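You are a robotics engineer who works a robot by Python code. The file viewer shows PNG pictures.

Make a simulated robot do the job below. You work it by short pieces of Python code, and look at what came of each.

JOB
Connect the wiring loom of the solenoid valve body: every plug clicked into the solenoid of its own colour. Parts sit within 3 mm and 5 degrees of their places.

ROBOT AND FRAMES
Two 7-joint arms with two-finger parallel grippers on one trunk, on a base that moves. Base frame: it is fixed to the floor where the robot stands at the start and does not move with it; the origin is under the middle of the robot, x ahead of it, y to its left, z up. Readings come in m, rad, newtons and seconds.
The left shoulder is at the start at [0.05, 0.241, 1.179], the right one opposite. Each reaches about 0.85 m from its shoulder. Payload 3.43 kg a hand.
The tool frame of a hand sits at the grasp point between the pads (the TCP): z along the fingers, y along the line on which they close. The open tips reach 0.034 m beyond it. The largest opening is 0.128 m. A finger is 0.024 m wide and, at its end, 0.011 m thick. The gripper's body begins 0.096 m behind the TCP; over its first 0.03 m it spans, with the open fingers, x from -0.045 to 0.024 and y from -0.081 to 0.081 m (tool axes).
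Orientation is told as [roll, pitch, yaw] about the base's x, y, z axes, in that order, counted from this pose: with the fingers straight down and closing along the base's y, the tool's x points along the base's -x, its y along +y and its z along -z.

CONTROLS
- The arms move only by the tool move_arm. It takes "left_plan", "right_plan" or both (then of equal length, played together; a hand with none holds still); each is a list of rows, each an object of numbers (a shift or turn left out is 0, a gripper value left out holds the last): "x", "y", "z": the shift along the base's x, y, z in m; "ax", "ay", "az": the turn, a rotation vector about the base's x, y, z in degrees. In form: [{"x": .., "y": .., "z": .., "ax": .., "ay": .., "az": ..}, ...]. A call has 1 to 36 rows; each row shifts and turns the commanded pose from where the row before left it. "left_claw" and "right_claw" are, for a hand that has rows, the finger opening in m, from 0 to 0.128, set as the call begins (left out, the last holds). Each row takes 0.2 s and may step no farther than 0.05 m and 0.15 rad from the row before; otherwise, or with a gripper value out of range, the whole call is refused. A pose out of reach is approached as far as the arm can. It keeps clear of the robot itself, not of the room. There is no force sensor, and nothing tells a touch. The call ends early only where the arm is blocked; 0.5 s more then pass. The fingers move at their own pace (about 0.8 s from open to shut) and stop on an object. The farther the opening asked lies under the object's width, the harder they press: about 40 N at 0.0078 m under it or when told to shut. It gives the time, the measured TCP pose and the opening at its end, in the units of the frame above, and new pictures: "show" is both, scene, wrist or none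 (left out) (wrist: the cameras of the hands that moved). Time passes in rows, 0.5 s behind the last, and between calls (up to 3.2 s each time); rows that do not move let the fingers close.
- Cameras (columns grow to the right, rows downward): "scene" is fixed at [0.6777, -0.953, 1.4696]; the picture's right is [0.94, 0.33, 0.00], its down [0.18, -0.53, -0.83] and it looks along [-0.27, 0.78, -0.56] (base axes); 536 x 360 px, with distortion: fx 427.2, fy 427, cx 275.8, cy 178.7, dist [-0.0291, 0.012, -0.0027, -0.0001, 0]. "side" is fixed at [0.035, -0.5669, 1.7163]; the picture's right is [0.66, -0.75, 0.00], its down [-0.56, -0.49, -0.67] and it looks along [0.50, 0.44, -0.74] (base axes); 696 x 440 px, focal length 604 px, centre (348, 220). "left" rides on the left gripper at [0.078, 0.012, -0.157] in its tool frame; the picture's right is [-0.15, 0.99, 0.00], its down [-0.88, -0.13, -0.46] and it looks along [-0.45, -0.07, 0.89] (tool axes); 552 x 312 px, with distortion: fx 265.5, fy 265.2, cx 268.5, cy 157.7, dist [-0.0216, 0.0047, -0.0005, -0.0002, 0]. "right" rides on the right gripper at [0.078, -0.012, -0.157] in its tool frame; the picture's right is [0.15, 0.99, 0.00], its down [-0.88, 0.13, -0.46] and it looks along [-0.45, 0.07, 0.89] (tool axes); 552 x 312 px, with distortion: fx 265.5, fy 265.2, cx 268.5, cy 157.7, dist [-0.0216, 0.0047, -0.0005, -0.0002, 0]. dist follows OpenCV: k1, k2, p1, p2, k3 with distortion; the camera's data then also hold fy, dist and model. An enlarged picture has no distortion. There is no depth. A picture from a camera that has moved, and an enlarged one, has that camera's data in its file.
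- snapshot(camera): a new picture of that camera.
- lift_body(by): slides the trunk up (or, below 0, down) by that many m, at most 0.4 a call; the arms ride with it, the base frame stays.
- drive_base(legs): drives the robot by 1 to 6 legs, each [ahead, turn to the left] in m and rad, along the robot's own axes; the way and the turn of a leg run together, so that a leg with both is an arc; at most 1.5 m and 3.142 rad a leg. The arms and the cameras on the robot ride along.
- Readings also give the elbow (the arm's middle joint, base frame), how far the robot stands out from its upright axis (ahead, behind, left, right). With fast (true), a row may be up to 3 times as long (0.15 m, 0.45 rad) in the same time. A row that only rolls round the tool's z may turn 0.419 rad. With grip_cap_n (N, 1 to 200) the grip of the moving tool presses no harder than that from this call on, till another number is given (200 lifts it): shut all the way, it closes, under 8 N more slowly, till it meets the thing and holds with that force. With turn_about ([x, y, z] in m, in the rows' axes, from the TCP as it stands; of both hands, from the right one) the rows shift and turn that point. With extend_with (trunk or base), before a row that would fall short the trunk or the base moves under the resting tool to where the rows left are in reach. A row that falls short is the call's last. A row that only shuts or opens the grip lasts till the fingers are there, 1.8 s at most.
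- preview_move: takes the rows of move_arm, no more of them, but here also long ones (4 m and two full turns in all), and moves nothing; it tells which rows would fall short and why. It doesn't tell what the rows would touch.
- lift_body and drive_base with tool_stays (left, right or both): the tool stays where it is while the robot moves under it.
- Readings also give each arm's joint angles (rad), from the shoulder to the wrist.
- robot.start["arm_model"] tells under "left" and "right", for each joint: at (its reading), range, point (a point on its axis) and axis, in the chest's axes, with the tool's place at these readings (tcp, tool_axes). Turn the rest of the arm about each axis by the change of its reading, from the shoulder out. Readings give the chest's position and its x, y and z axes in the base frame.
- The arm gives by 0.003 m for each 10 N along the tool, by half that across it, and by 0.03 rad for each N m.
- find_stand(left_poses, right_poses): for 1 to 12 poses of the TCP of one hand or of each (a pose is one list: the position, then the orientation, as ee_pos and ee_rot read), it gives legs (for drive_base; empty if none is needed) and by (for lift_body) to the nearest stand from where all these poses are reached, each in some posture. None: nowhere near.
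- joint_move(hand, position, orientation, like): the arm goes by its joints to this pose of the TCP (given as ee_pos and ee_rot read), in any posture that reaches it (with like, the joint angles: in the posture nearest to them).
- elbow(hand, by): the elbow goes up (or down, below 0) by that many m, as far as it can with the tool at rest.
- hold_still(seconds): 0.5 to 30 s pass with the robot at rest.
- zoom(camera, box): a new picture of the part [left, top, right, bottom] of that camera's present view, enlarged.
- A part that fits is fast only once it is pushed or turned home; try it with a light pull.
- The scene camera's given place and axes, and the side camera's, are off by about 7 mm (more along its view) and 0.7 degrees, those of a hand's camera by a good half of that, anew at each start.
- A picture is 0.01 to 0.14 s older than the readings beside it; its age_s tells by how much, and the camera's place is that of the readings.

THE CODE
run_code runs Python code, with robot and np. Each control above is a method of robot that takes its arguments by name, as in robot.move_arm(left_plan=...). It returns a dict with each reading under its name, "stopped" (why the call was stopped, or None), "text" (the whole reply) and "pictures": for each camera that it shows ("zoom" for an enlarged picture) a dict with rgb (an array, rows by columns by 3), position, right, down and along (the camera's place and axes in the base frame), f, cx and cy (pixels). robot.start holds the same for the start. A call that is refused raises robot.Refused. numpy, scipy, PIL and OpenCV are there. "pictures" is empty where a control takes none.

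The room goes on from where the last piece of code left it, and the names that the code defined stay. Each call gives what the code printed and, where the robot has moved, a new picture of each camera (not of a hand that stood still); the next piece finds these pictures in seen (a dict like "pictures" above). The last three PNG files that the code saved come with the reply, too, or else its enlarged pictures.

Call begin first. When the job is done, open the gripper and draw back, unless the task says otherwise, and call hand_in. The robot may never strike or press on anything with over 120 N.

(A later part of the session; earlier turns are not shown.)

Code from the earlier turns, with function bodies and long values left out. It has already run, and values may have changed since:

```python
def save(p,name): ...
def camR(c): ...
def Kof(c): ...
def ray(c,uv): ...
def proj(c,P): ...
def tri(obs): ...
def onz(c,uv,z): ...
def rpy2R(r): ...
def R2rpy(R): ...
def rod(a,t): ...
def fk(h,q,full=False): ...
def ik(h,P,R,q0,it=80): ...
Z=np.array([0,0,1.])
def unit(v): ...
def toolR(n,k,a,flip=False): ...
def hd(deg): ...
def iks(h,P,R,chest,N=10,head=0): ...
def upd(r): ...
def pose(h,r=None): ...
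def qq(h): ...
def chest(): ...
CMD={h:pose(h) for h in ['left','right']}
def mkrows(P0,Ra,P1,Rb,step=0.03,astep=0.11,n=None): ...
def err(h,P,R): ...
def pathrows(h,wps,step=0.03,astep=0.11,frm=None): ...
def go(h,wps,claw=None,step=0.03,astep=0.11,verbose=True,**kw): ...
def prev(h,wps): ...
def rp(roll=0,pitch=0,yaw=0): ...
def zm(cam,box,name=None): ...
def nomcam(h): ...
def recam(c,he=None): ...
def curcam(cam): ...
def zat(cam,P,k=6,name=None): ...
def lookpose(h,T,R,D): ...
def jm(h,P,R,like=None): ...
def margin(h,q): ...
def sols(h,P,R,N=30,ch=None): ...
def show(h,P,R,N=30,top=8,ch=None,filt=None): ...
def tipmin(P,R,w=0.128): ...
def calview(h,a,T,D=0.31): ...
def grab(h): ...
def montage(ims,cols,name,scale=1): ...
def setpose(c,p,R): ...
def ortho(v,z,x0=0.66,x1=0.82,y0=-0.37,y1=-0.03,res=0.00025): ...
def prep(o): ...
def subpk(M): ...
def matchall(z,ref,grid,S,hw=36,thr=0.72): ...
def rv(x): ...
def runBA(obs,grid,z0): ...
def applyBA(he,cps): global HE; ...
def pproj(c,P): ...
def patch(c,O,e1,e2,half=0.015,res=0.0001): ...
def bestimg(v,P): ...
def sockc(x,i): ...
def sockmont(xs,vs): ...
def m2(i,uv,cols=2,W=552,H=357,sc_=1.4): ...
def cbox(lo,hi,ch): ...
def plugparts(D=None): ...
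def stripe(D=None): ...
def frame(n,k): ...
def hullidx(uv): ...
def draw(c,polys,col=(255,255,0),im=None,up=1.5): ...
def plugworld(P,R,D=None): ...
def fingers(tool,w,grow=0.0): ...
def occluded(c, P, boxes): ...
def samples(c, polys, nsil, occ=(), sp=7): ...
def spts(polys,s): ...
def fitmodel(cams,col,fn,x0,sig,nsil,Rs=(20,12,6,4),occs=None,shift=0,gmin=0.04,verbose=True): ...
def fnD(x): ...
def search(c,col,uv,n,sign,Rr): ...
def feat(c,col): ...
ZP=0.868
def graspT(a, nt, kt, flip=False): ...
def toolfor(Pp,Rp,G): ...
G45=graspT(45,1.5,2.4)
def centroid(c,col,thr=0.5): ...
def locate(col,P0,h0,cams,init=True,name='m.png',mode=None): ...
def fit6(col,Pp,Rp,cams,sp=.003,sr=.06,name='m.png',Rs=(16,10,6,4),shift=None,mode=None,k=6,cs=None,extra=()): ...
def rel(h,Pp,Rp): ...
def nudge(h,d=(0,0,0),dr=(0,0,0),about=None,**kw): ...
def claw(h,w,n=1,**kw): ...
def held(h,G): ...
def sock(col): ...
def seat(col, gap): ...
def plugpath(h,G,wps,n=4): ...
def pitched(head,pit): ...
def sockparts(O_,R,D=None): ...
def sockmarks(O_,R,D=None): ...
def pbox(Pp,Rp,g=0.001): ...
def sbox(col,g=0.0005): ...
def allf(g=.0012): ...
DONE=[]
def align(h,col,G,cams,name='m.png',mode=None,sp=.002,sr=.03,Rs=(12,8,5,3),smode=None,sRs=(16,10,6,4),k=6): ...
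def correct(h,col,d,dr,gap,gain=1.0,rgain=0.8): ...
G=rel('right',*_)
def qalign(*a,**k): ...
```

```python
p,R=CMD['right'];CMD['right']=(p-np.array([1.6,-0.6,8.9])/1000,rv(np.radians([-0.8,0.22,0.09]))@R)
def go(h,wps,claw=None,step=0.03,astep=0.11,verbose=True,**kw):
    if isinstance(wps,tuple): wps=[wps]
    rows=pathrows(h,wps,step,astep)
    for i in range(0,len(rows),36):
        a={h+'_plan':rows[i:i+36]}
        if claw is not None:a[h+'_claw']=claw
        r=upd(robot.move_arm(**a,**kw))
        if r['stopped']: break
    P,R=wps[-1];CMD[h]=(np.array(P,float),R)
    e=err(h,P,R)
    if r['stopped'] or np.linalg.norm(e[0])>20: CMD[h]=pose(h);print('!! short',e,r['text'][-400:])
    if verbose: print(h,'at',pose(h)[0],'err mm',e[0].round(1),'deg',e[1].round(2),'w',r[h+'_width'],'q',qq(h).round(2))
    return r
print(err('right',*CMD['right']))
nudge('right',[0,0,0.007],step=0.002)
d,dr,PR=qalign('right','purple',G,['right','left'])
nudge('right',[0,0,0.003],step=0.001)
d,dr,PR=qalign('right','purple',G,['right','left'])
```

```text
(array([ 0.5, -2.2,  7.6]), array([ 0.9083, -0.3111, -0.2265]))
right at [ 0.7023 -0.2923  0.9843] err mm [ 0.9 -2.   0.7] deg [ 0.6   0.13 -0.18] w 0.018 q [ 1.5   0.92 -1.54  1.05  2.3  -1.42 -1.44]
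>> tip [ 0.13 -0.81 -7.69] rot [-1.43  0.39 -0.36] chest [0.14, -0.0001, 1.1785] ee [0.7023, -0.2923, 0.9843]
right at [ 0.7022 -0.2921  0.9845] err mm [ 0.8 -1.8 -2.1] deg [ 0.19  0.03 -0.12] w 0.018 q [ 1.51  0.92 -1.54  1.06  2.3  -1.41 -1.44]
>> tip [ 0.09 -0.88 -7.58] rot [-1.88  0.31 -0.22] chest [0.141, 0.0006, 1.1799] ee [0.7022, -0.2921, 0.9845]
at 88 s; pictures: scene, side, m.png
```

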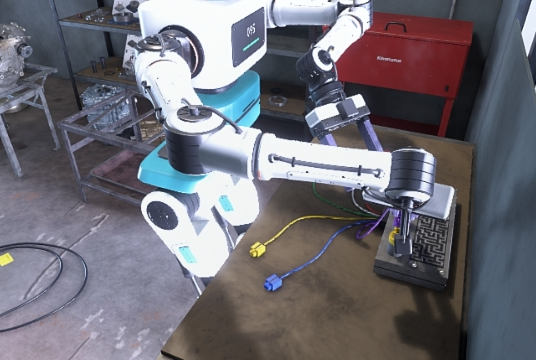

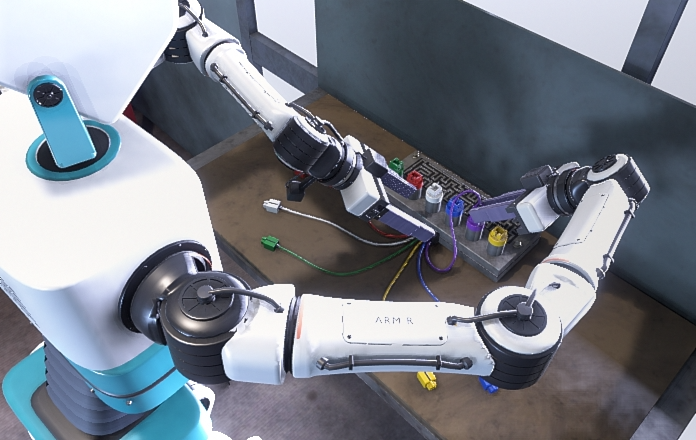

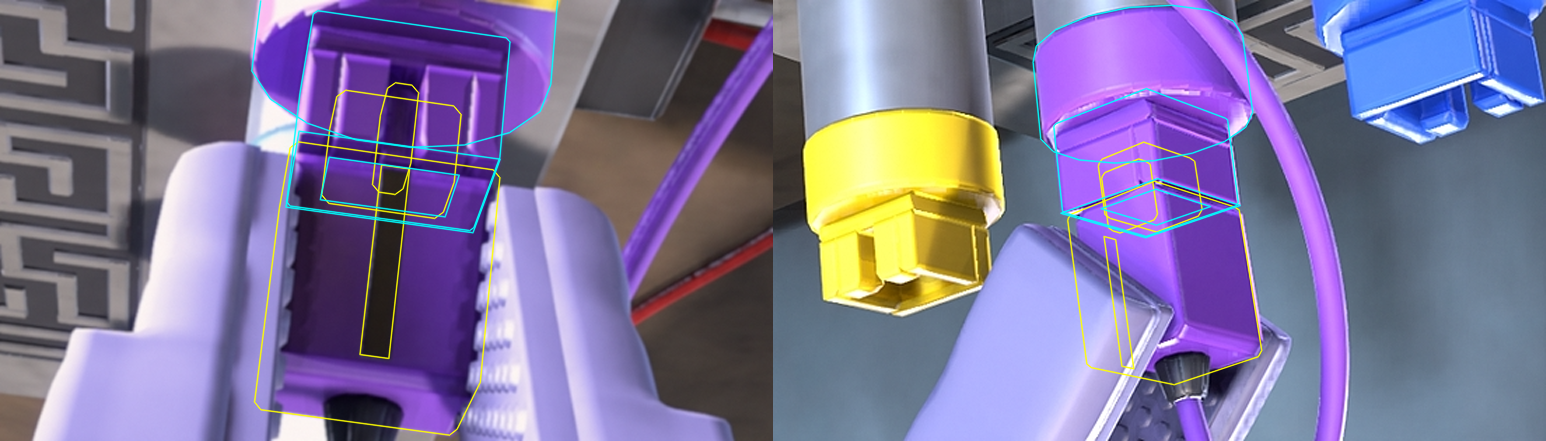

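```python
nudge('right',[0,0,-0.003],step=0.002)
claw('right',0.036,4)
p,R=CMD['right']
go('right',[(p-0.05*R[:,2],R),(p-0.05*R[:,2]+[-0.04,-0.08,0.02],R)],step=0.015)
DONE.append('purple')
O_=sock('purple')[0]
montage([zat('left',O_+Z*0.01,6),zat('side',O_+Z*0.0,5),zat('scene',O_,5)],3,'m2.png',1)
```

```text
right at [ 0.7022 -0.2922  0.9844] err mm [ 0.8 -1.9  0.8] deg [ 0.36  0.1  -0.04] w 0.018 q [ 1.5   0.92 -1.54  1.06  2.3  -1.4  -1.45]
right width 0.0357
right at [ 0.6609 -0.4066  1.0415] err mm [ 1.4 -2.2  1.4] deg [-0.06 -0.16 -0.2 ] w 0.0357 q [ 1.6   1.06 -1.5   0.91  2.28 -1.7  -1.57]
at 92 s; pictures: scene, right, side
```

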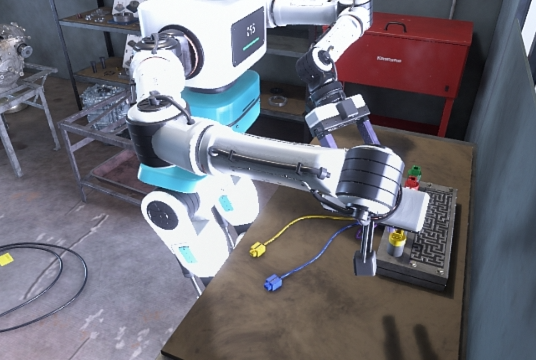

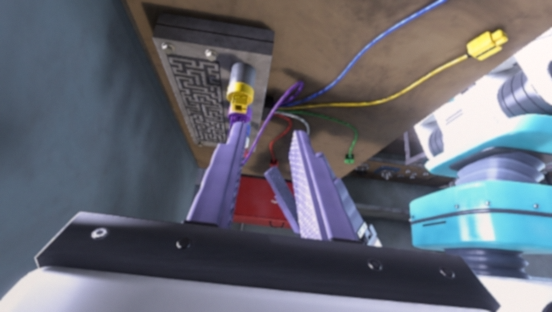

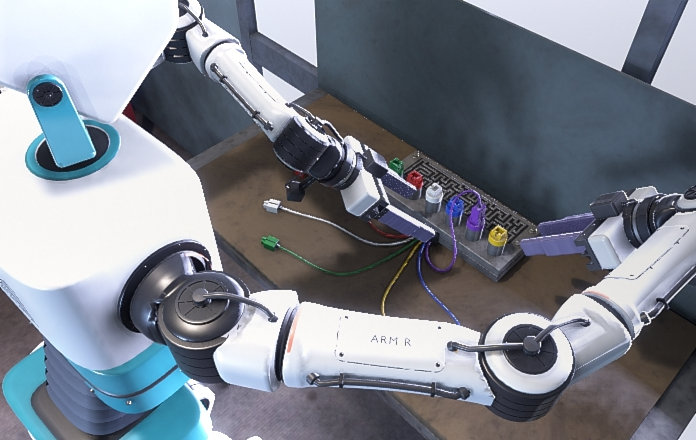

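View /workdir/runs/start0/m2.png

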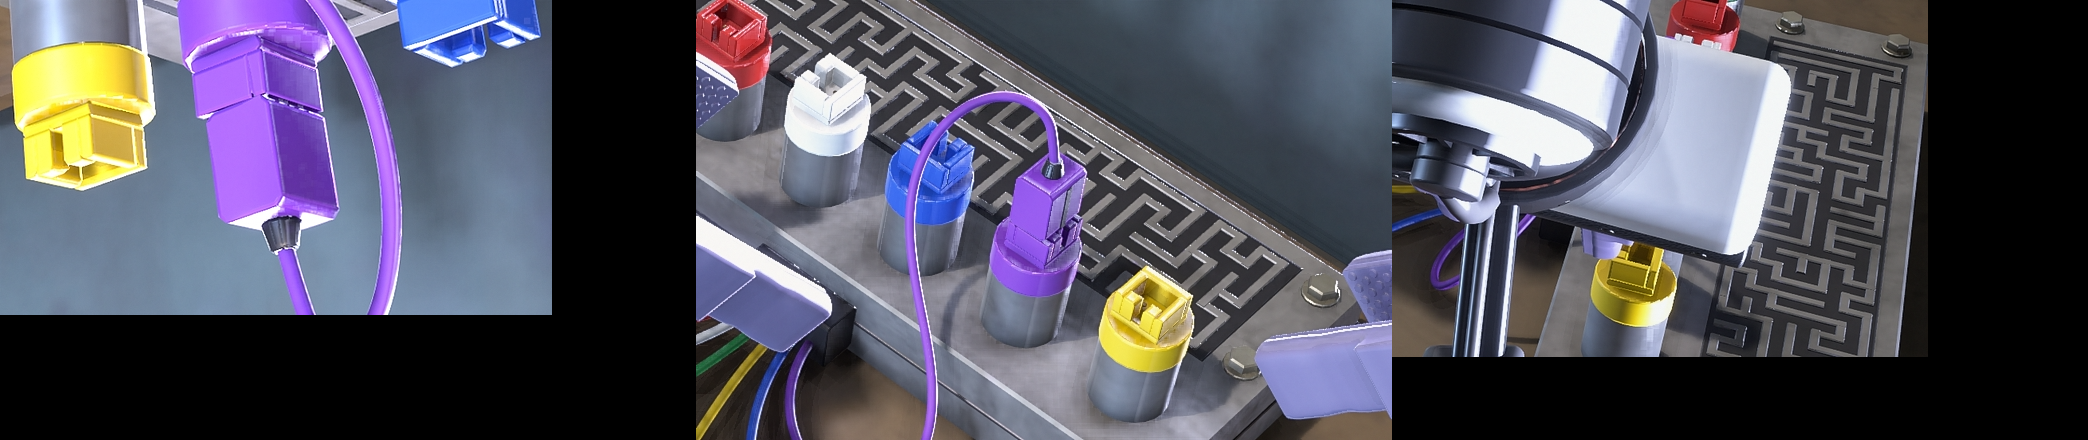

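```python
Pp,Rp=np.array([0.53,0.068,ZP]),frame(hd(112),Z)
P,R=toolfor(Pp,Rp,G45)
wps=[([0.55,-0.08,1.04],rp(0,-20,-40)),([0.56,0.0,1.02],rp(0,0,-65)),(P+[0,0,0.05],R)]
t=prev('left',wps+[(P,R)])
o=show('left',P,R,20)
if 'every row' in t['text']:
    go('left',wps,claw=0.045)
    Pp,Rp=locate('white',Pp,112,['left','scene'])
```

```text
every row is in reach
   [ 1.63 -0.28 -2.14  1.02  1.96 -1.9   0.01] m 0.11 elb [0.48 0.14 1.19]
   [ 1.58 -0.26 -2.05  1.02  1.87 -1.95  0.03] m 0.06 elb [0.49 0.15 1.17]
   [ 1.58 -0.25 -2.04  1.02  1.86 -1.96  0.03] m 0.05 elb [0.49 0.15 1.17]
   [ 1.72 -0.35 -2.32  1.02  2.15 -1.8  -0.05] m 0.05 elb [0.48 0.12 1.21]
   [ 1.72 -0.35 -2.32  1.02  2.15 -1.8  -0.05] m 0.05 elb [0.48 0.12 1.21]
left at [0.537  0.047  0.9441] err mm [-1.4 -0.1 -0.3] deg [-0.12  0.08  0.28] w 0.0445 q [ 1.71 -0.24 -2.04  1.09  1.98 -1.99  0.04]
fit [(43, 1.6), (9, 1.07)] shifts [ 0.   0.  -3.1 -0.8]
white [  0.5196   0.0697   0.8679 117.3857]
at 96 s; pictures: scene, left, side, m.png
```

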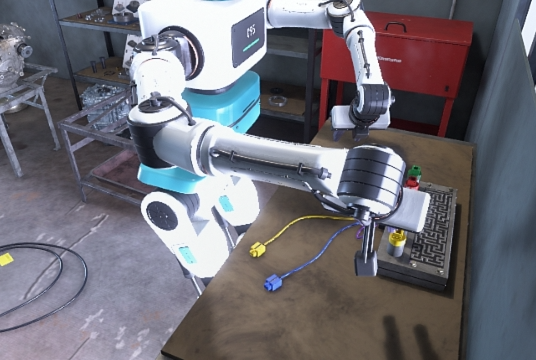

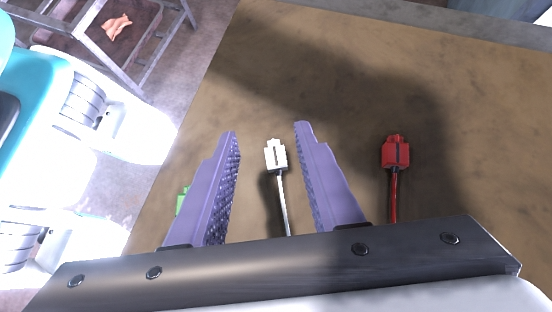

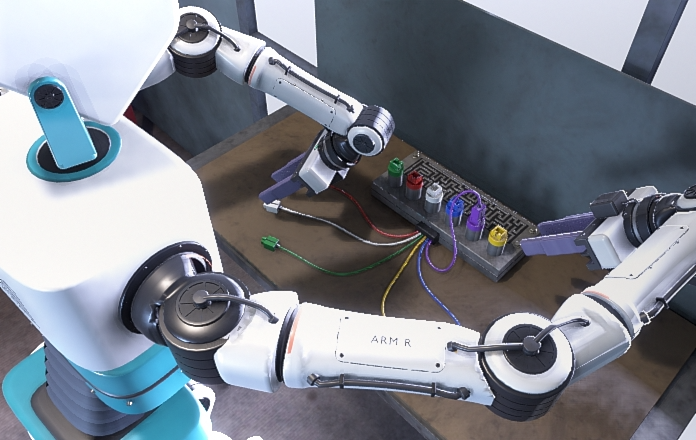

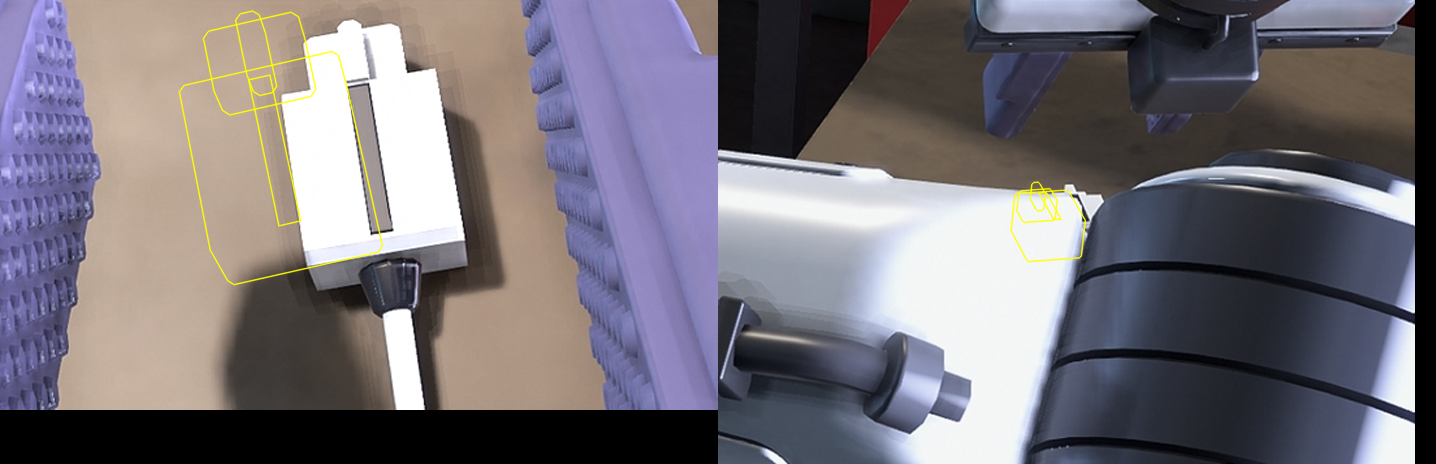

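```python
Pp,Rp=locate('white',[0.531,0.069,ZP],112,['left','side'],init=False)
P,R=toolfor(Pp,Rp,G45);t=prev('left',(P,R))
```

```text
fit [(105, 0.54), (35, 0.58)] shifts [ 0.   0.  -3.7  0.8]
white [  0.5311   0.0715   0.8674 113.9943]
every row is in reach
at 96 s; pictures: scene, side, m.png
```

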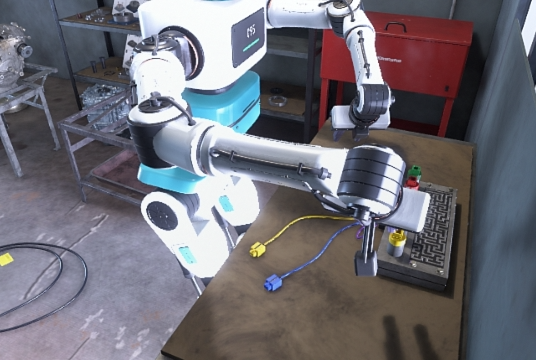

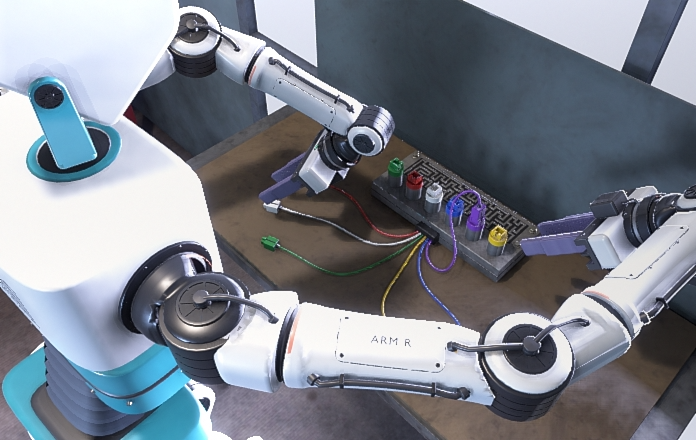

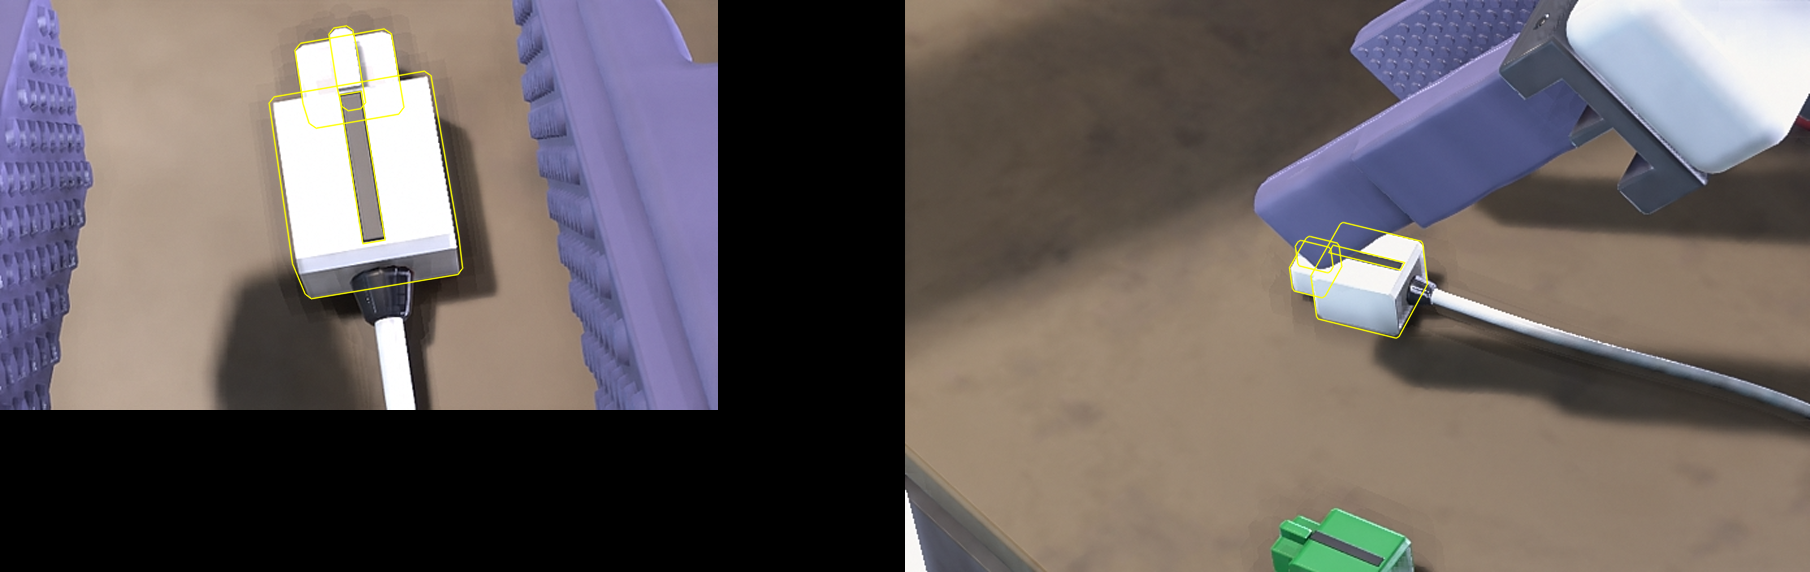

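```python
go('left',(P+[0,0,0.006],R),step=0.015)
Pp=np.array([Pp[0],Pp[1],0.8682])
Pp,Rp=fit6('white',Pp,Rp,['left','side'],sp=[.003,.003,.0005],sr=[.002,.002,.05],shift=[0,.004]);print(Pp);G=rel('left',Pp,Rp)
```

```text
left at [0.5392 0.0515 0.898 ] err mm [-1.1  0.6 -1.9] deg [ 0.07  0.07 -0.13] w 0.0445 q [ 1.63 -0.26 -2.12  1.02  1.96 -1.92  0.02]
fit [(126, 1.03), (13, 0.41)] shifts [-0.  -0.  -4.   0.8]
white dp [-0.2  -0.42 -0.57] dr [-0.02  0.03  0.28]
[0.5309 0.0711 0.8676]
left tip in plug frame (n,s,k) mm [2.79 0.33 6.37] a 44.91 y axis [-0.007 -1.    -0.   ]
at 97 s; pictures: scene, left, side, m.png
```

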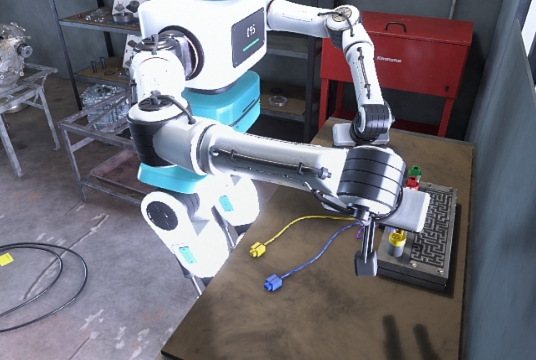

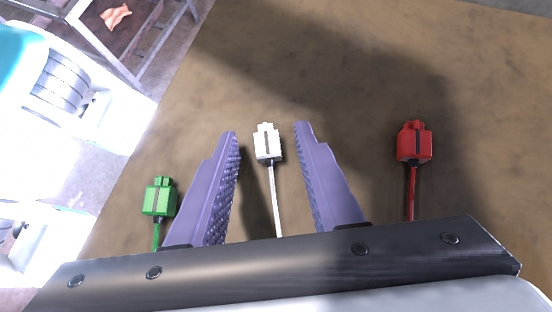

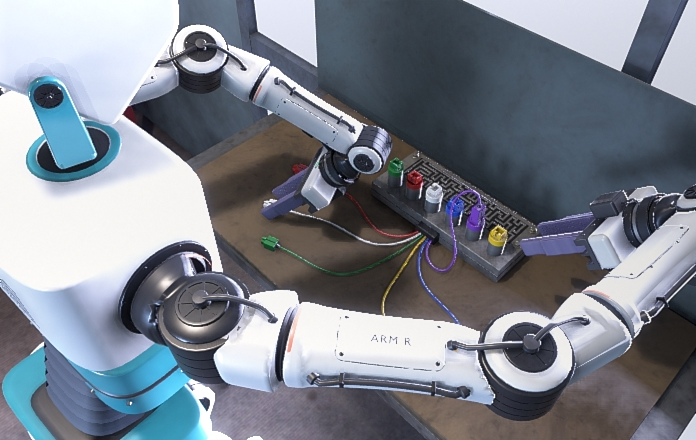

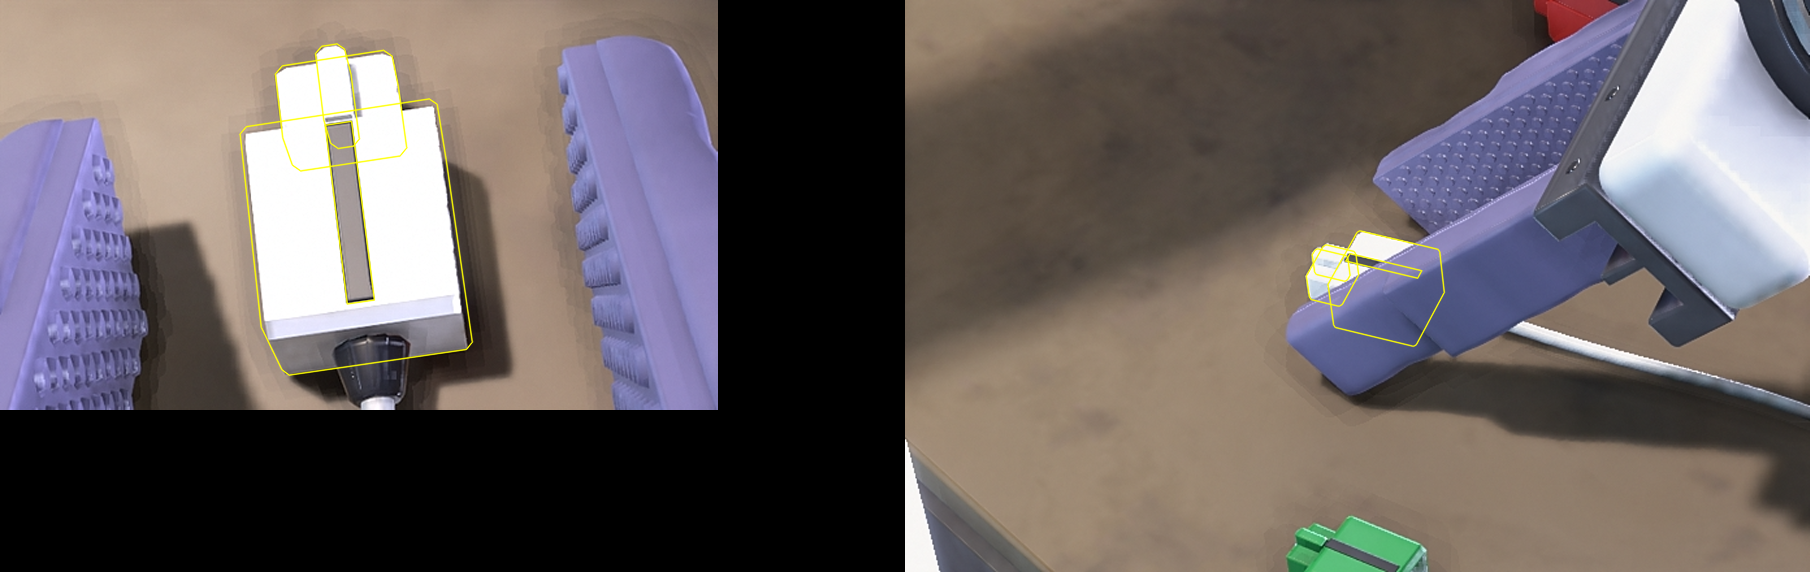

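```python
nudge('left',Rp@np.array([-0.0015,-0.0003,-0.0039]),claw=0.028,step=0.004)
claw('left',0.0,4)
Pp,Rp=fit6('white',Pp,Rp,['left'],sp=[.002,.002,.0007],sr=[.005,.005,.03]);G=rel('left',Pp,Rp)
wps=plugpath('left',G,[(Pp+[0.005,-0.012,0.025],pitched(114,4)),([0.58,0.0,0.96],pitched(105,35)),([0.65,-0.09,1.01],pitched(92,80)),seat('white',0.025)])
t=prev('left',wps)
```

```text
left at [0.5409 0.0492 0.8944] err mm [-0.2 -0.5 -1.6] deg [ 0.1   0.   -0.21] w 0.0278 q [ 1.62 -0.27 -2.12  1.    1.95 -1.92  0.01]
left width 0.0178
fit [(72, 0.49)] shifts [-0. -0.]
white dp [ 0.46 -0.16 -0.52] dr [-0.04  0.01 -0.35]
left tip in plug frame (n,s,k) mm [0.24 0.05 3.29] a 44.88 y axis [-0.003 -1.     0.002]
every row is in reach
at 100 s; pictures: scene, left, side, m.png
```

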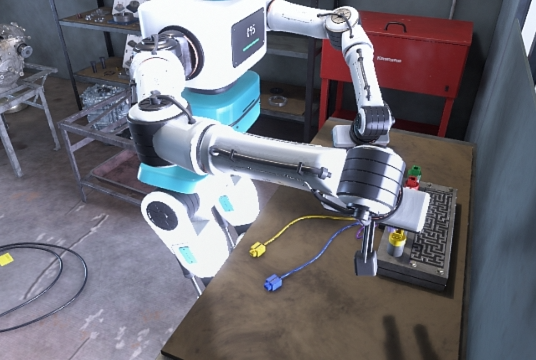

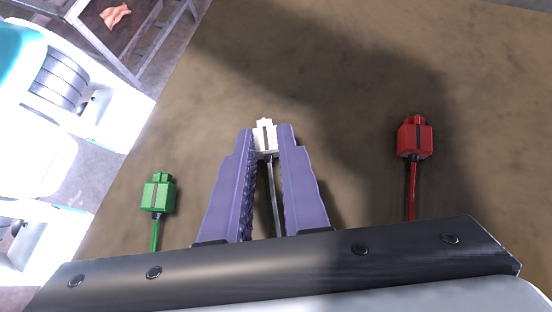

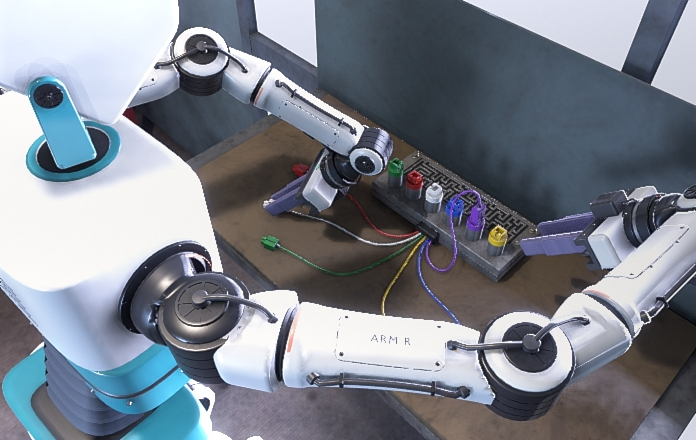

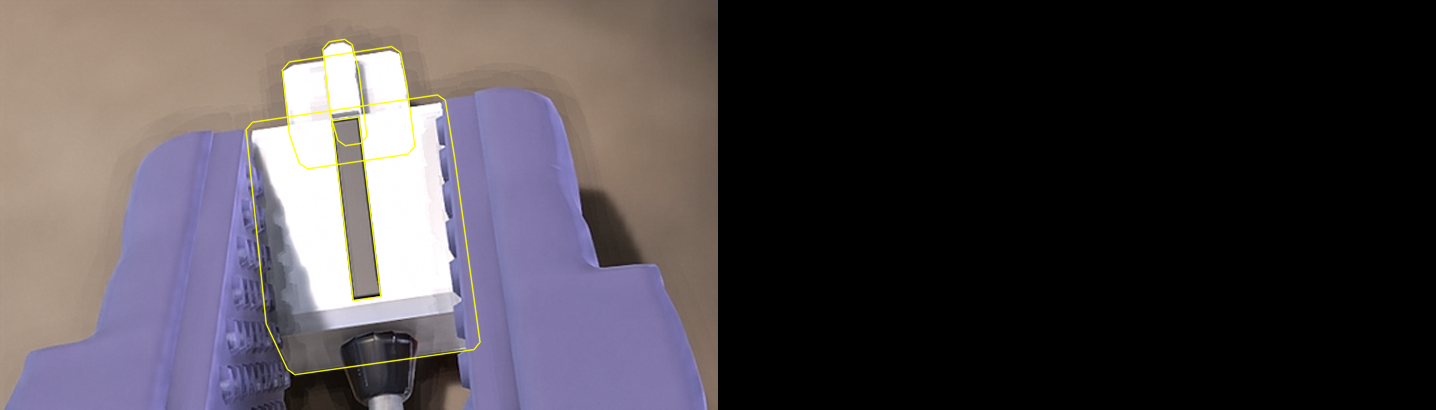

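```python
go('left',wps,step=0.02,astep=0.08)
w=lookpose('right',sock('white')[0]+Z*0.005,rp(0,-42,15),0.33);print(w[0],tipmin(*w))
wps=[([0.56,-0.38,1.06],rp(0,-35,45)),w]
t=prev('right',wps)
if 'every row' in t['text']: go('right',wps,claw=0.08)
go('left',plugpath('left',G,[seat('white',0.006)]),step=0.008)
d,dr,PR=align('left','white',G,['left','right','scene'])
```

```text
left at [ 0.7108 -0.1478  1.0162] err mm [-0.2 -2.2 -1. ] deg [-0.39 -0.03 -0.08] w 0.0178 q [ 1.51  0.   -1.41  0.82  2.03 -1.13 -0.95]
[ 0.5783 -0.2187  1.0068] 0.9734711738456164
every row is in reach
right at [ 0.5809 -0.2187  1.0064] err mm [ 2.6  0.  -0.4] deg [-0.12 -0.21 -0.03] w 0.0799 q [ 1.52  1.27 -1.52  2.48  0.93 -1.18  1.07]
left at [ 0.7114 -0.1465  0.9979] err mm [ 0.4 -0.9 -0.3] deg [-0.33  0.01 -0.01] w 0.0178 q [ 1.47  0.   -1.41  0.82  2.01 -1.11 -0.97]
fit [(35, 0.57)] shifts [-0.2 -0.4]
fit [(50, 0.47)] shifts [-0.2 -0.7]
fit [(28, 0.47)] shifts [-0.2 -0.4]
fit [(50, 0.27), (23, 0.62), (34, 0.88)] shifts [ 0. -0. -0. -0. -0. -0.]
fit dp [0.25 2.49 1.56] dr [-0.22  0.    0.09]
>> tip - socket (xyz mm) [0.48 1.44 7.06] rot err deg [-0.55  0.01  0.08]
at 111 s; pictures: scene, right, left, side, m.png
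```

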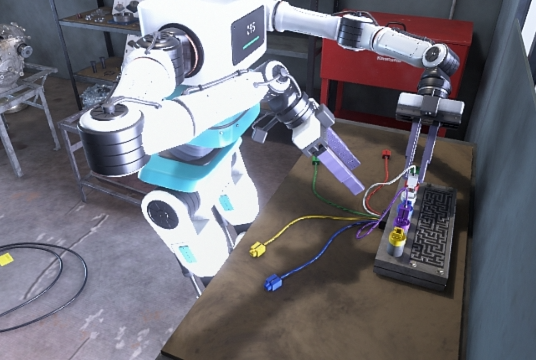

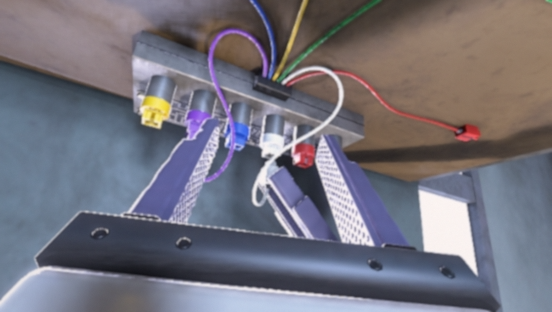

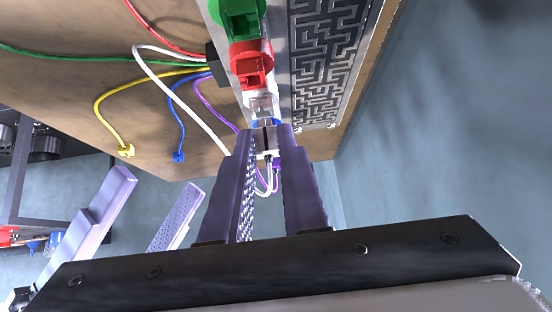

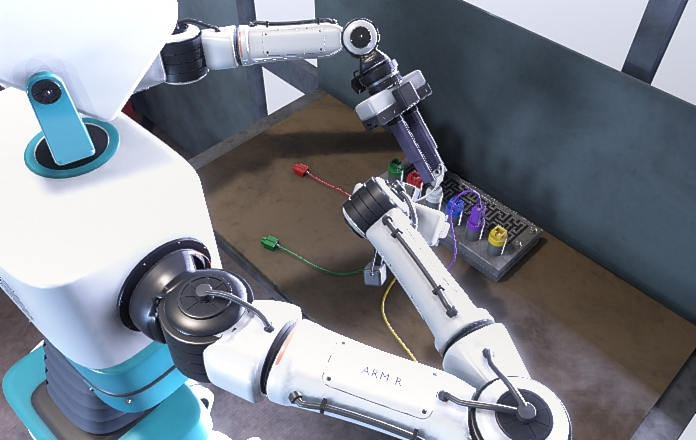

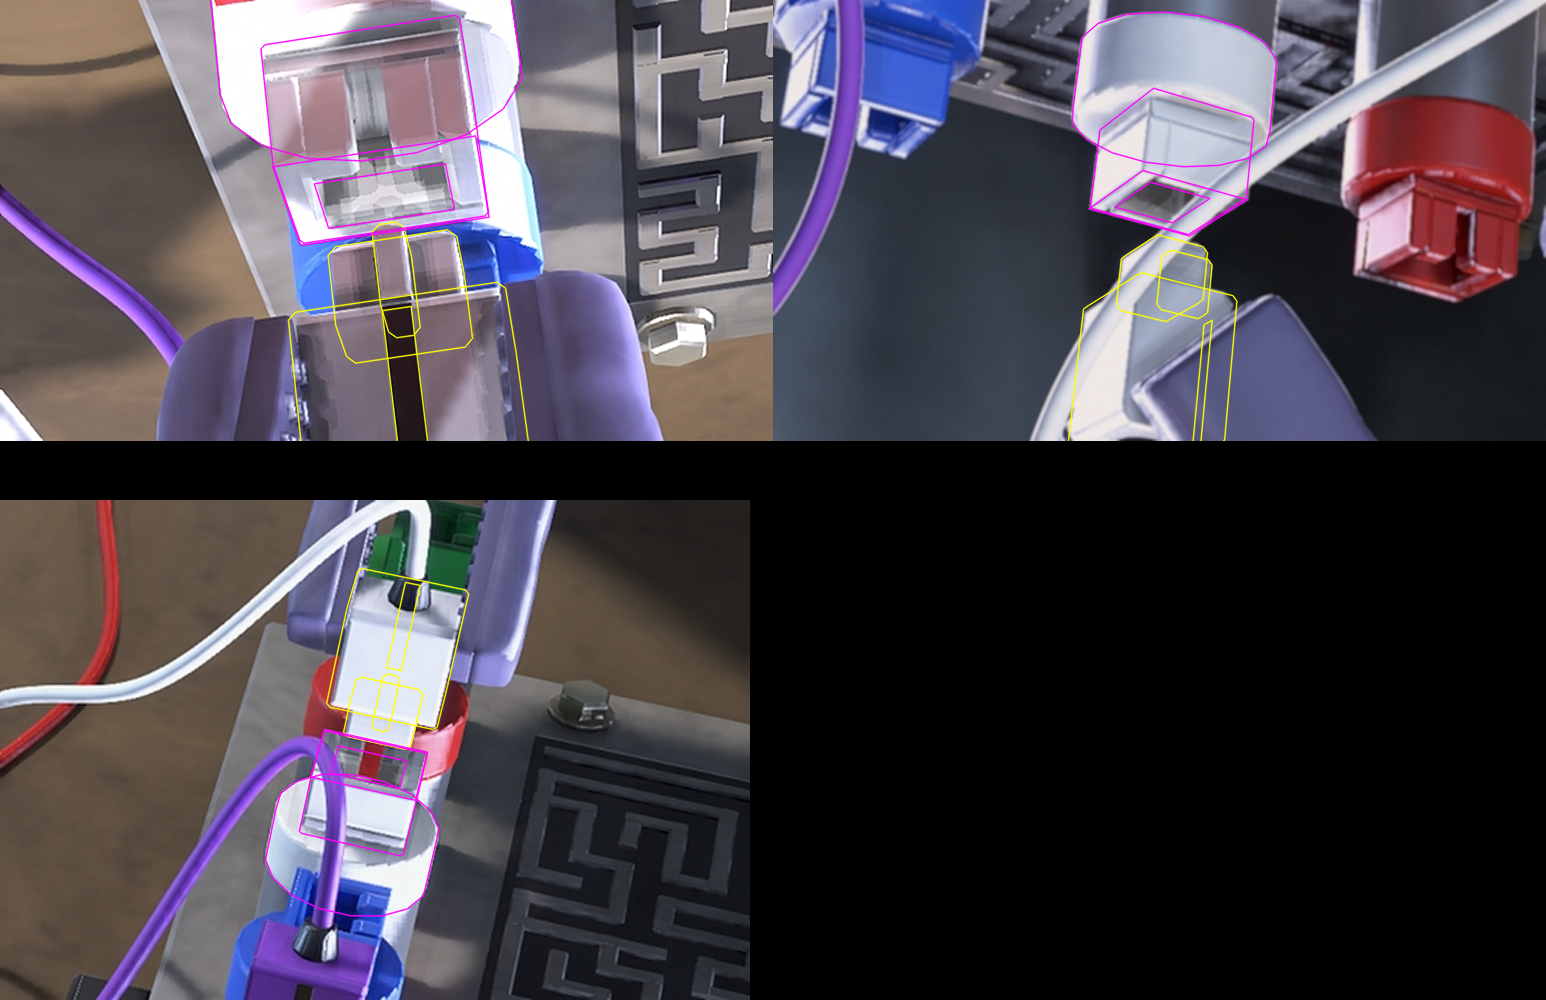

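```python
G=rel('left',*PR)
correct('left','white',d,dr,0.002,gain=0.8,rgain=0.5)
for i in range(4):
    d,dr,PR=qalign('left','white',G,['left','right','scene'])
    if np.abs(d[:2]).max()<0.0004: break
    correct('left','white',d,dr,0.002,gain=0.6,rgain=0)
```

```text
left tip in plug frame (n,s,k) mm [1.41 0.   0.66] a 44.66 y axis [-0.002 -1.     0.   ]
left at [ 0.7099 -0.1476  0.9929] err mm [-0.8 -0.6 -0.3] deg [-0.08  0.06  0.06] w 0.0178 q [ 1.47 -0.01 -1.42  0.81  2.01 -1.11 -0.97]
>> tip [-0.36  0.1   2.9 ] rot [-0.41  0.2   0.29] chest [0.1406, -0.0006, 1.183] ee [0.7099, -0.1476, 0.9929]
at 111 s; pictures: scene, left, side, m.png
```

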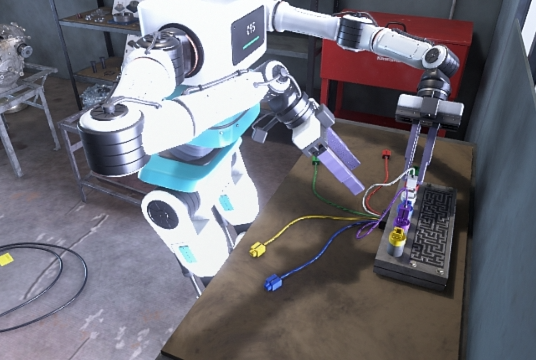

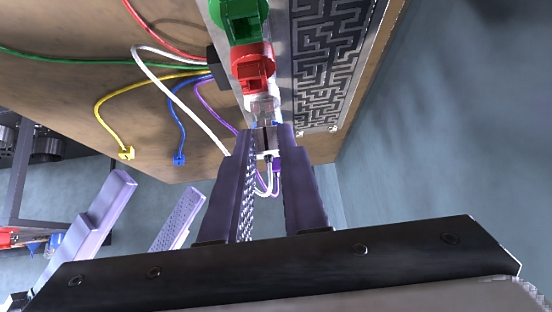

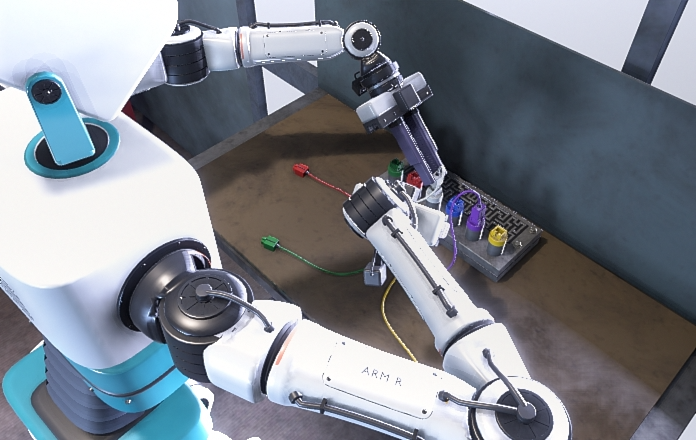

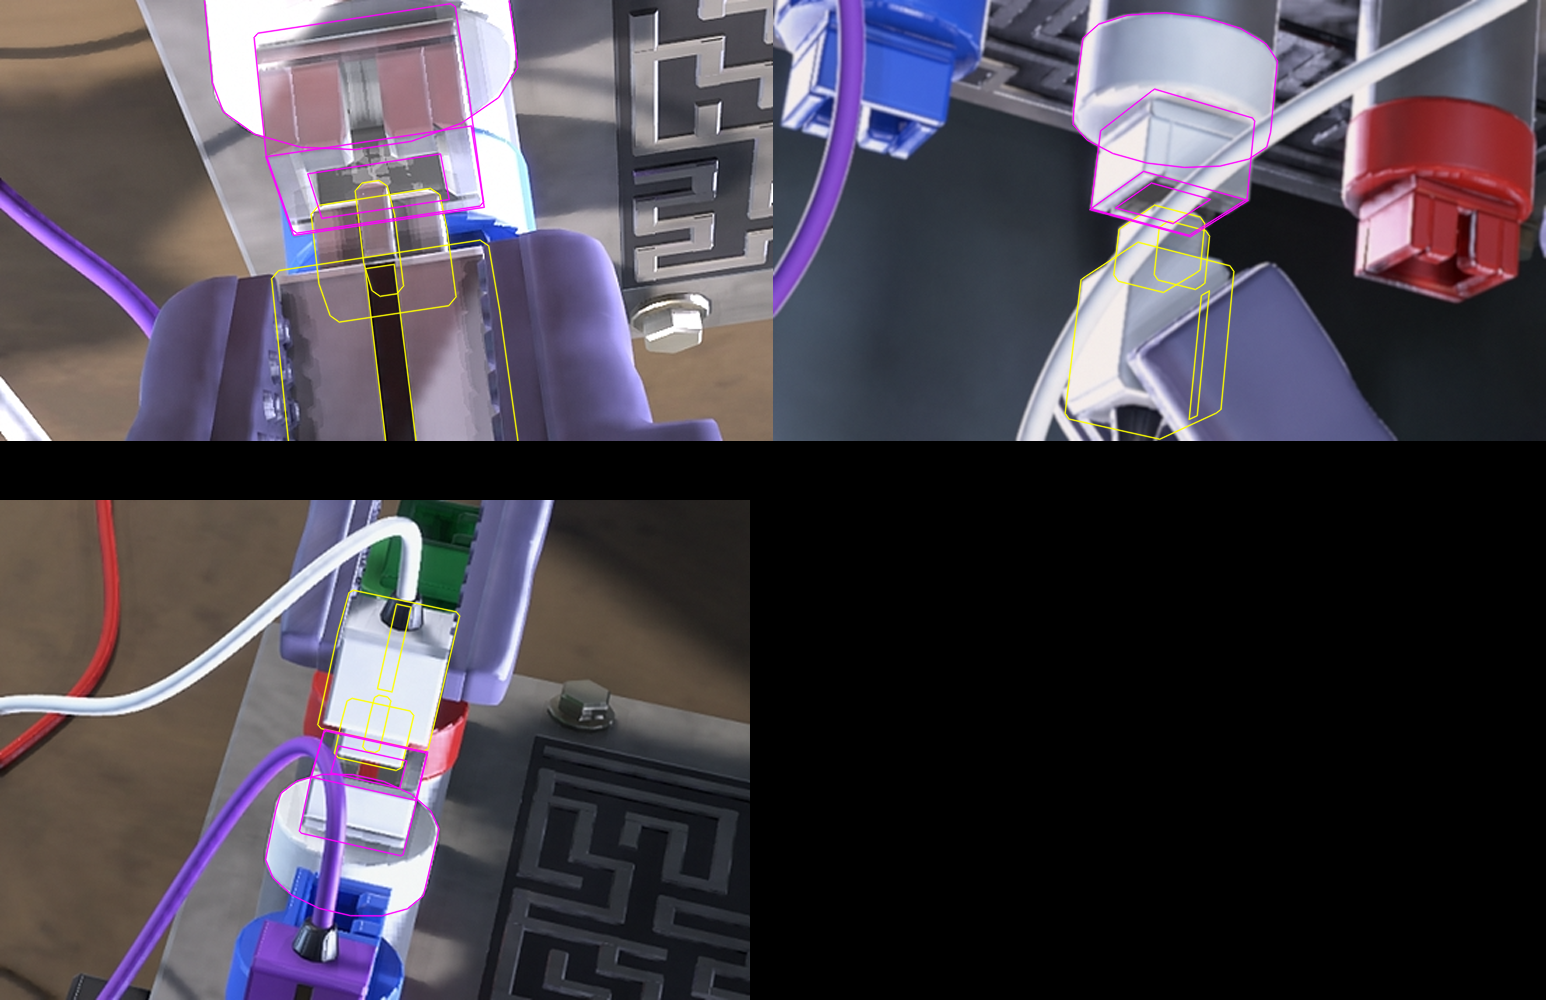

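```python
nudge('left',[0.0002,0,-0.0035],step=0.0012)
d,dr,PR=qalign('left','white',G,['left','right','scene'])
nudge('left',[0,0,-0.003],step=0.001)
d,dr,PR=qalign('left','white',G,['left','right','scene'])
```

```text
left at [ 0.7108 -0.1483  0.9909] err mm [-0.1 -1.3  1.2] deg [-0.36  0.2  -0.06] w 0.0178 q [ 1.46 -0.01 -1.41  0.8   2.01 -1.11 -0.98]
>> tip [-0.09  0.09  0.22] rot [-1.43  0.57  0.06] chest [0.1403, -0.0004, 1.183] ee [0.7108, -0.1483, 0.9909]
left at [ 0.7105 -0.1482  0.9897] err mm [-0.4 -1.2  3. ] deg [-0.54  0.13  0.02] w 0.0178 q [ 1.45 -0.01 -1.41  0.8   2.01 -1.1  -0.99]
>> tip [-0.15  0.06 -1.55] rot [-1.54  0.16 -0.54] chest [0.1381, -0.0002, 1.1822] ee [0.7105, -0.1482, 0.9897]
at 113 s; pictures: scene, left, side, m.png
```

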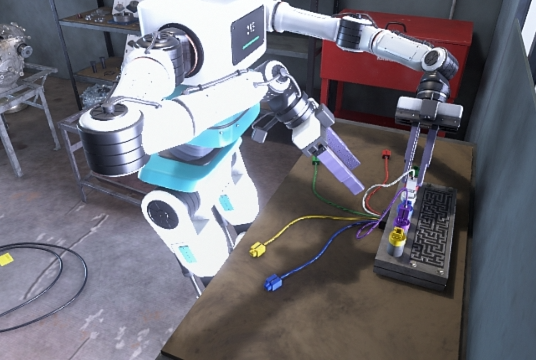

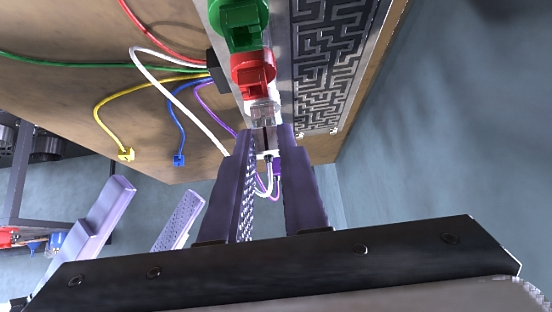

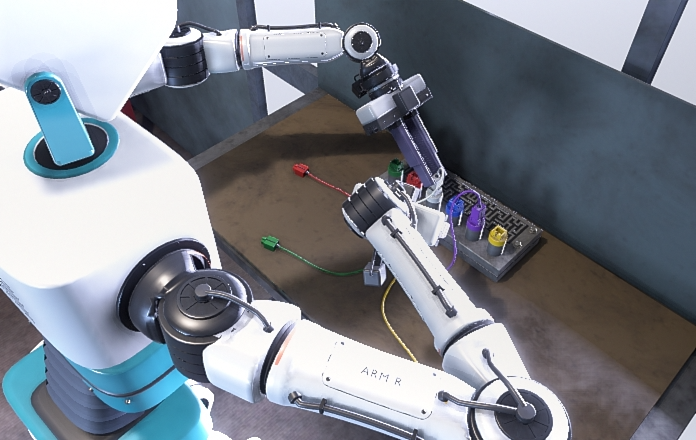

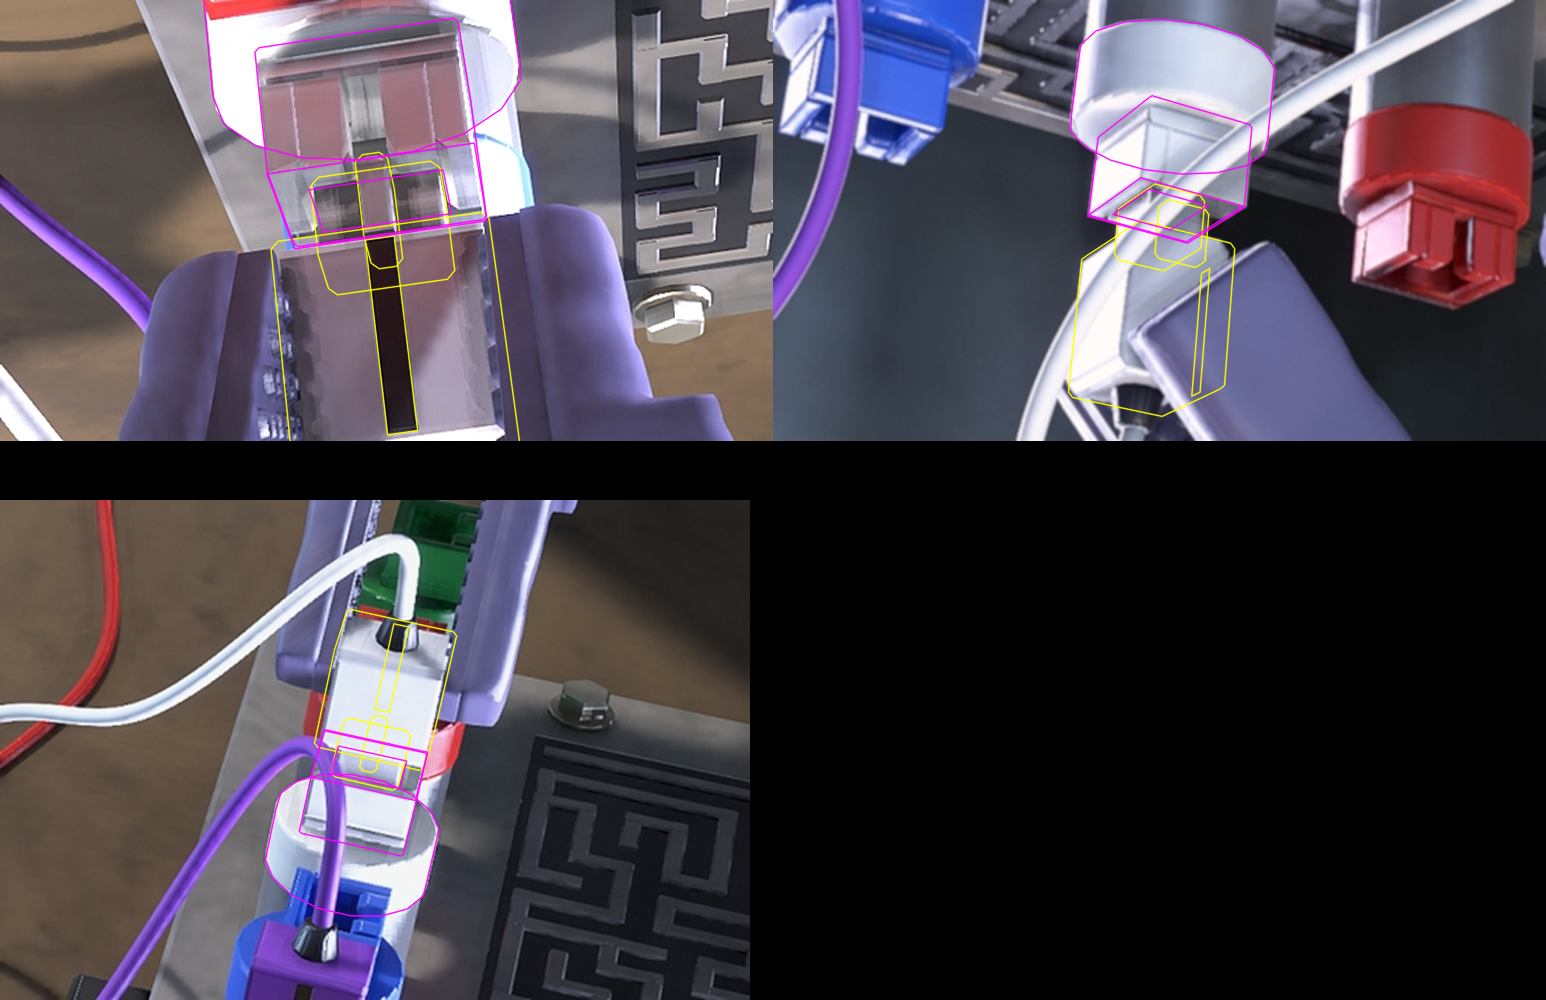

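```python
def push(h,col,G,cams,n=6,maxlag=11):
    for i in range(n):
        nudge(h,[0,0,-0.0025],step=0.001)
        d,dr,PR=qalign(h,col,G,cams)
        lag=err(h,*CMD[h])[0][2]
        if lag>maxlag or (d[2]<-0.0072 and lag>5): break
    return d,dr,PR
d,dr,PR=push('left','white',G,['left','right','scene'])
```

```text
left at [ 0.7105 -0.1482  0.9892] err mm [-0.4 -1.2  5. ] deg [-0.65  0.13  0.08] w 0.0178 q [ 1.45 -0.01 -1.41  0.8   2.01 -1.1  -0.99]
>> tip [-0.2  -0.03 -1.84] rot [-2.25  0.32 -0.27] chest [0.1381, -0.0002, 1.1822] ee [0.7105, -0.1482, 0.9892]
left at [ 0.7113 -0.1487  0.9882] err mm [ 0.4 -1.7  6.5] deg [-0.77  0.14  0.02] w 0.0178 q [ 1.45 -0.01 -1.41  0.8   2.   -1.1  -0.99]
>> tip [-0.14  0.41 -3.17] rot [-0.11  0.06 -0.23] chest [0.1378, -0.0, 1.1822] ee [0.7113, -0.1487, 0.9882]
left at [ 0.7104 -0.1481  0.9853] err mm [-0.5 -1.1  6.1] deg [-0.76  0.22 -0.06] w 0.0178 q [ 1.44 -0.01 -1.41  0.8   2.   -1.1  -1.  ]
>> tip [-0.16  0.26 -6.74] rot [-0.01  0.15 -0.36] chest [0.1379, -0.0001, 1.1821] ee [0.7104, -0.1481, 0.9853]
left at [ 0.7105 -0.1484  0.9825] err mm [-0.4 -1.4  5.8] deg [-0.76  0.22 -0.06] w 0.0178 q [ 1.44 -0.01 -1.41  0.8   2.   -1.1  -1.  ]
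>> tip [-0.13  0.6  -8.28] rot [ 1.57 -0.01  0.11] chest [0.1378, -0.0001, 1.1821] ee [0.7105, -0.1484, 0.9825]
at 117 s; pictures: scene, left, side, m.png
```

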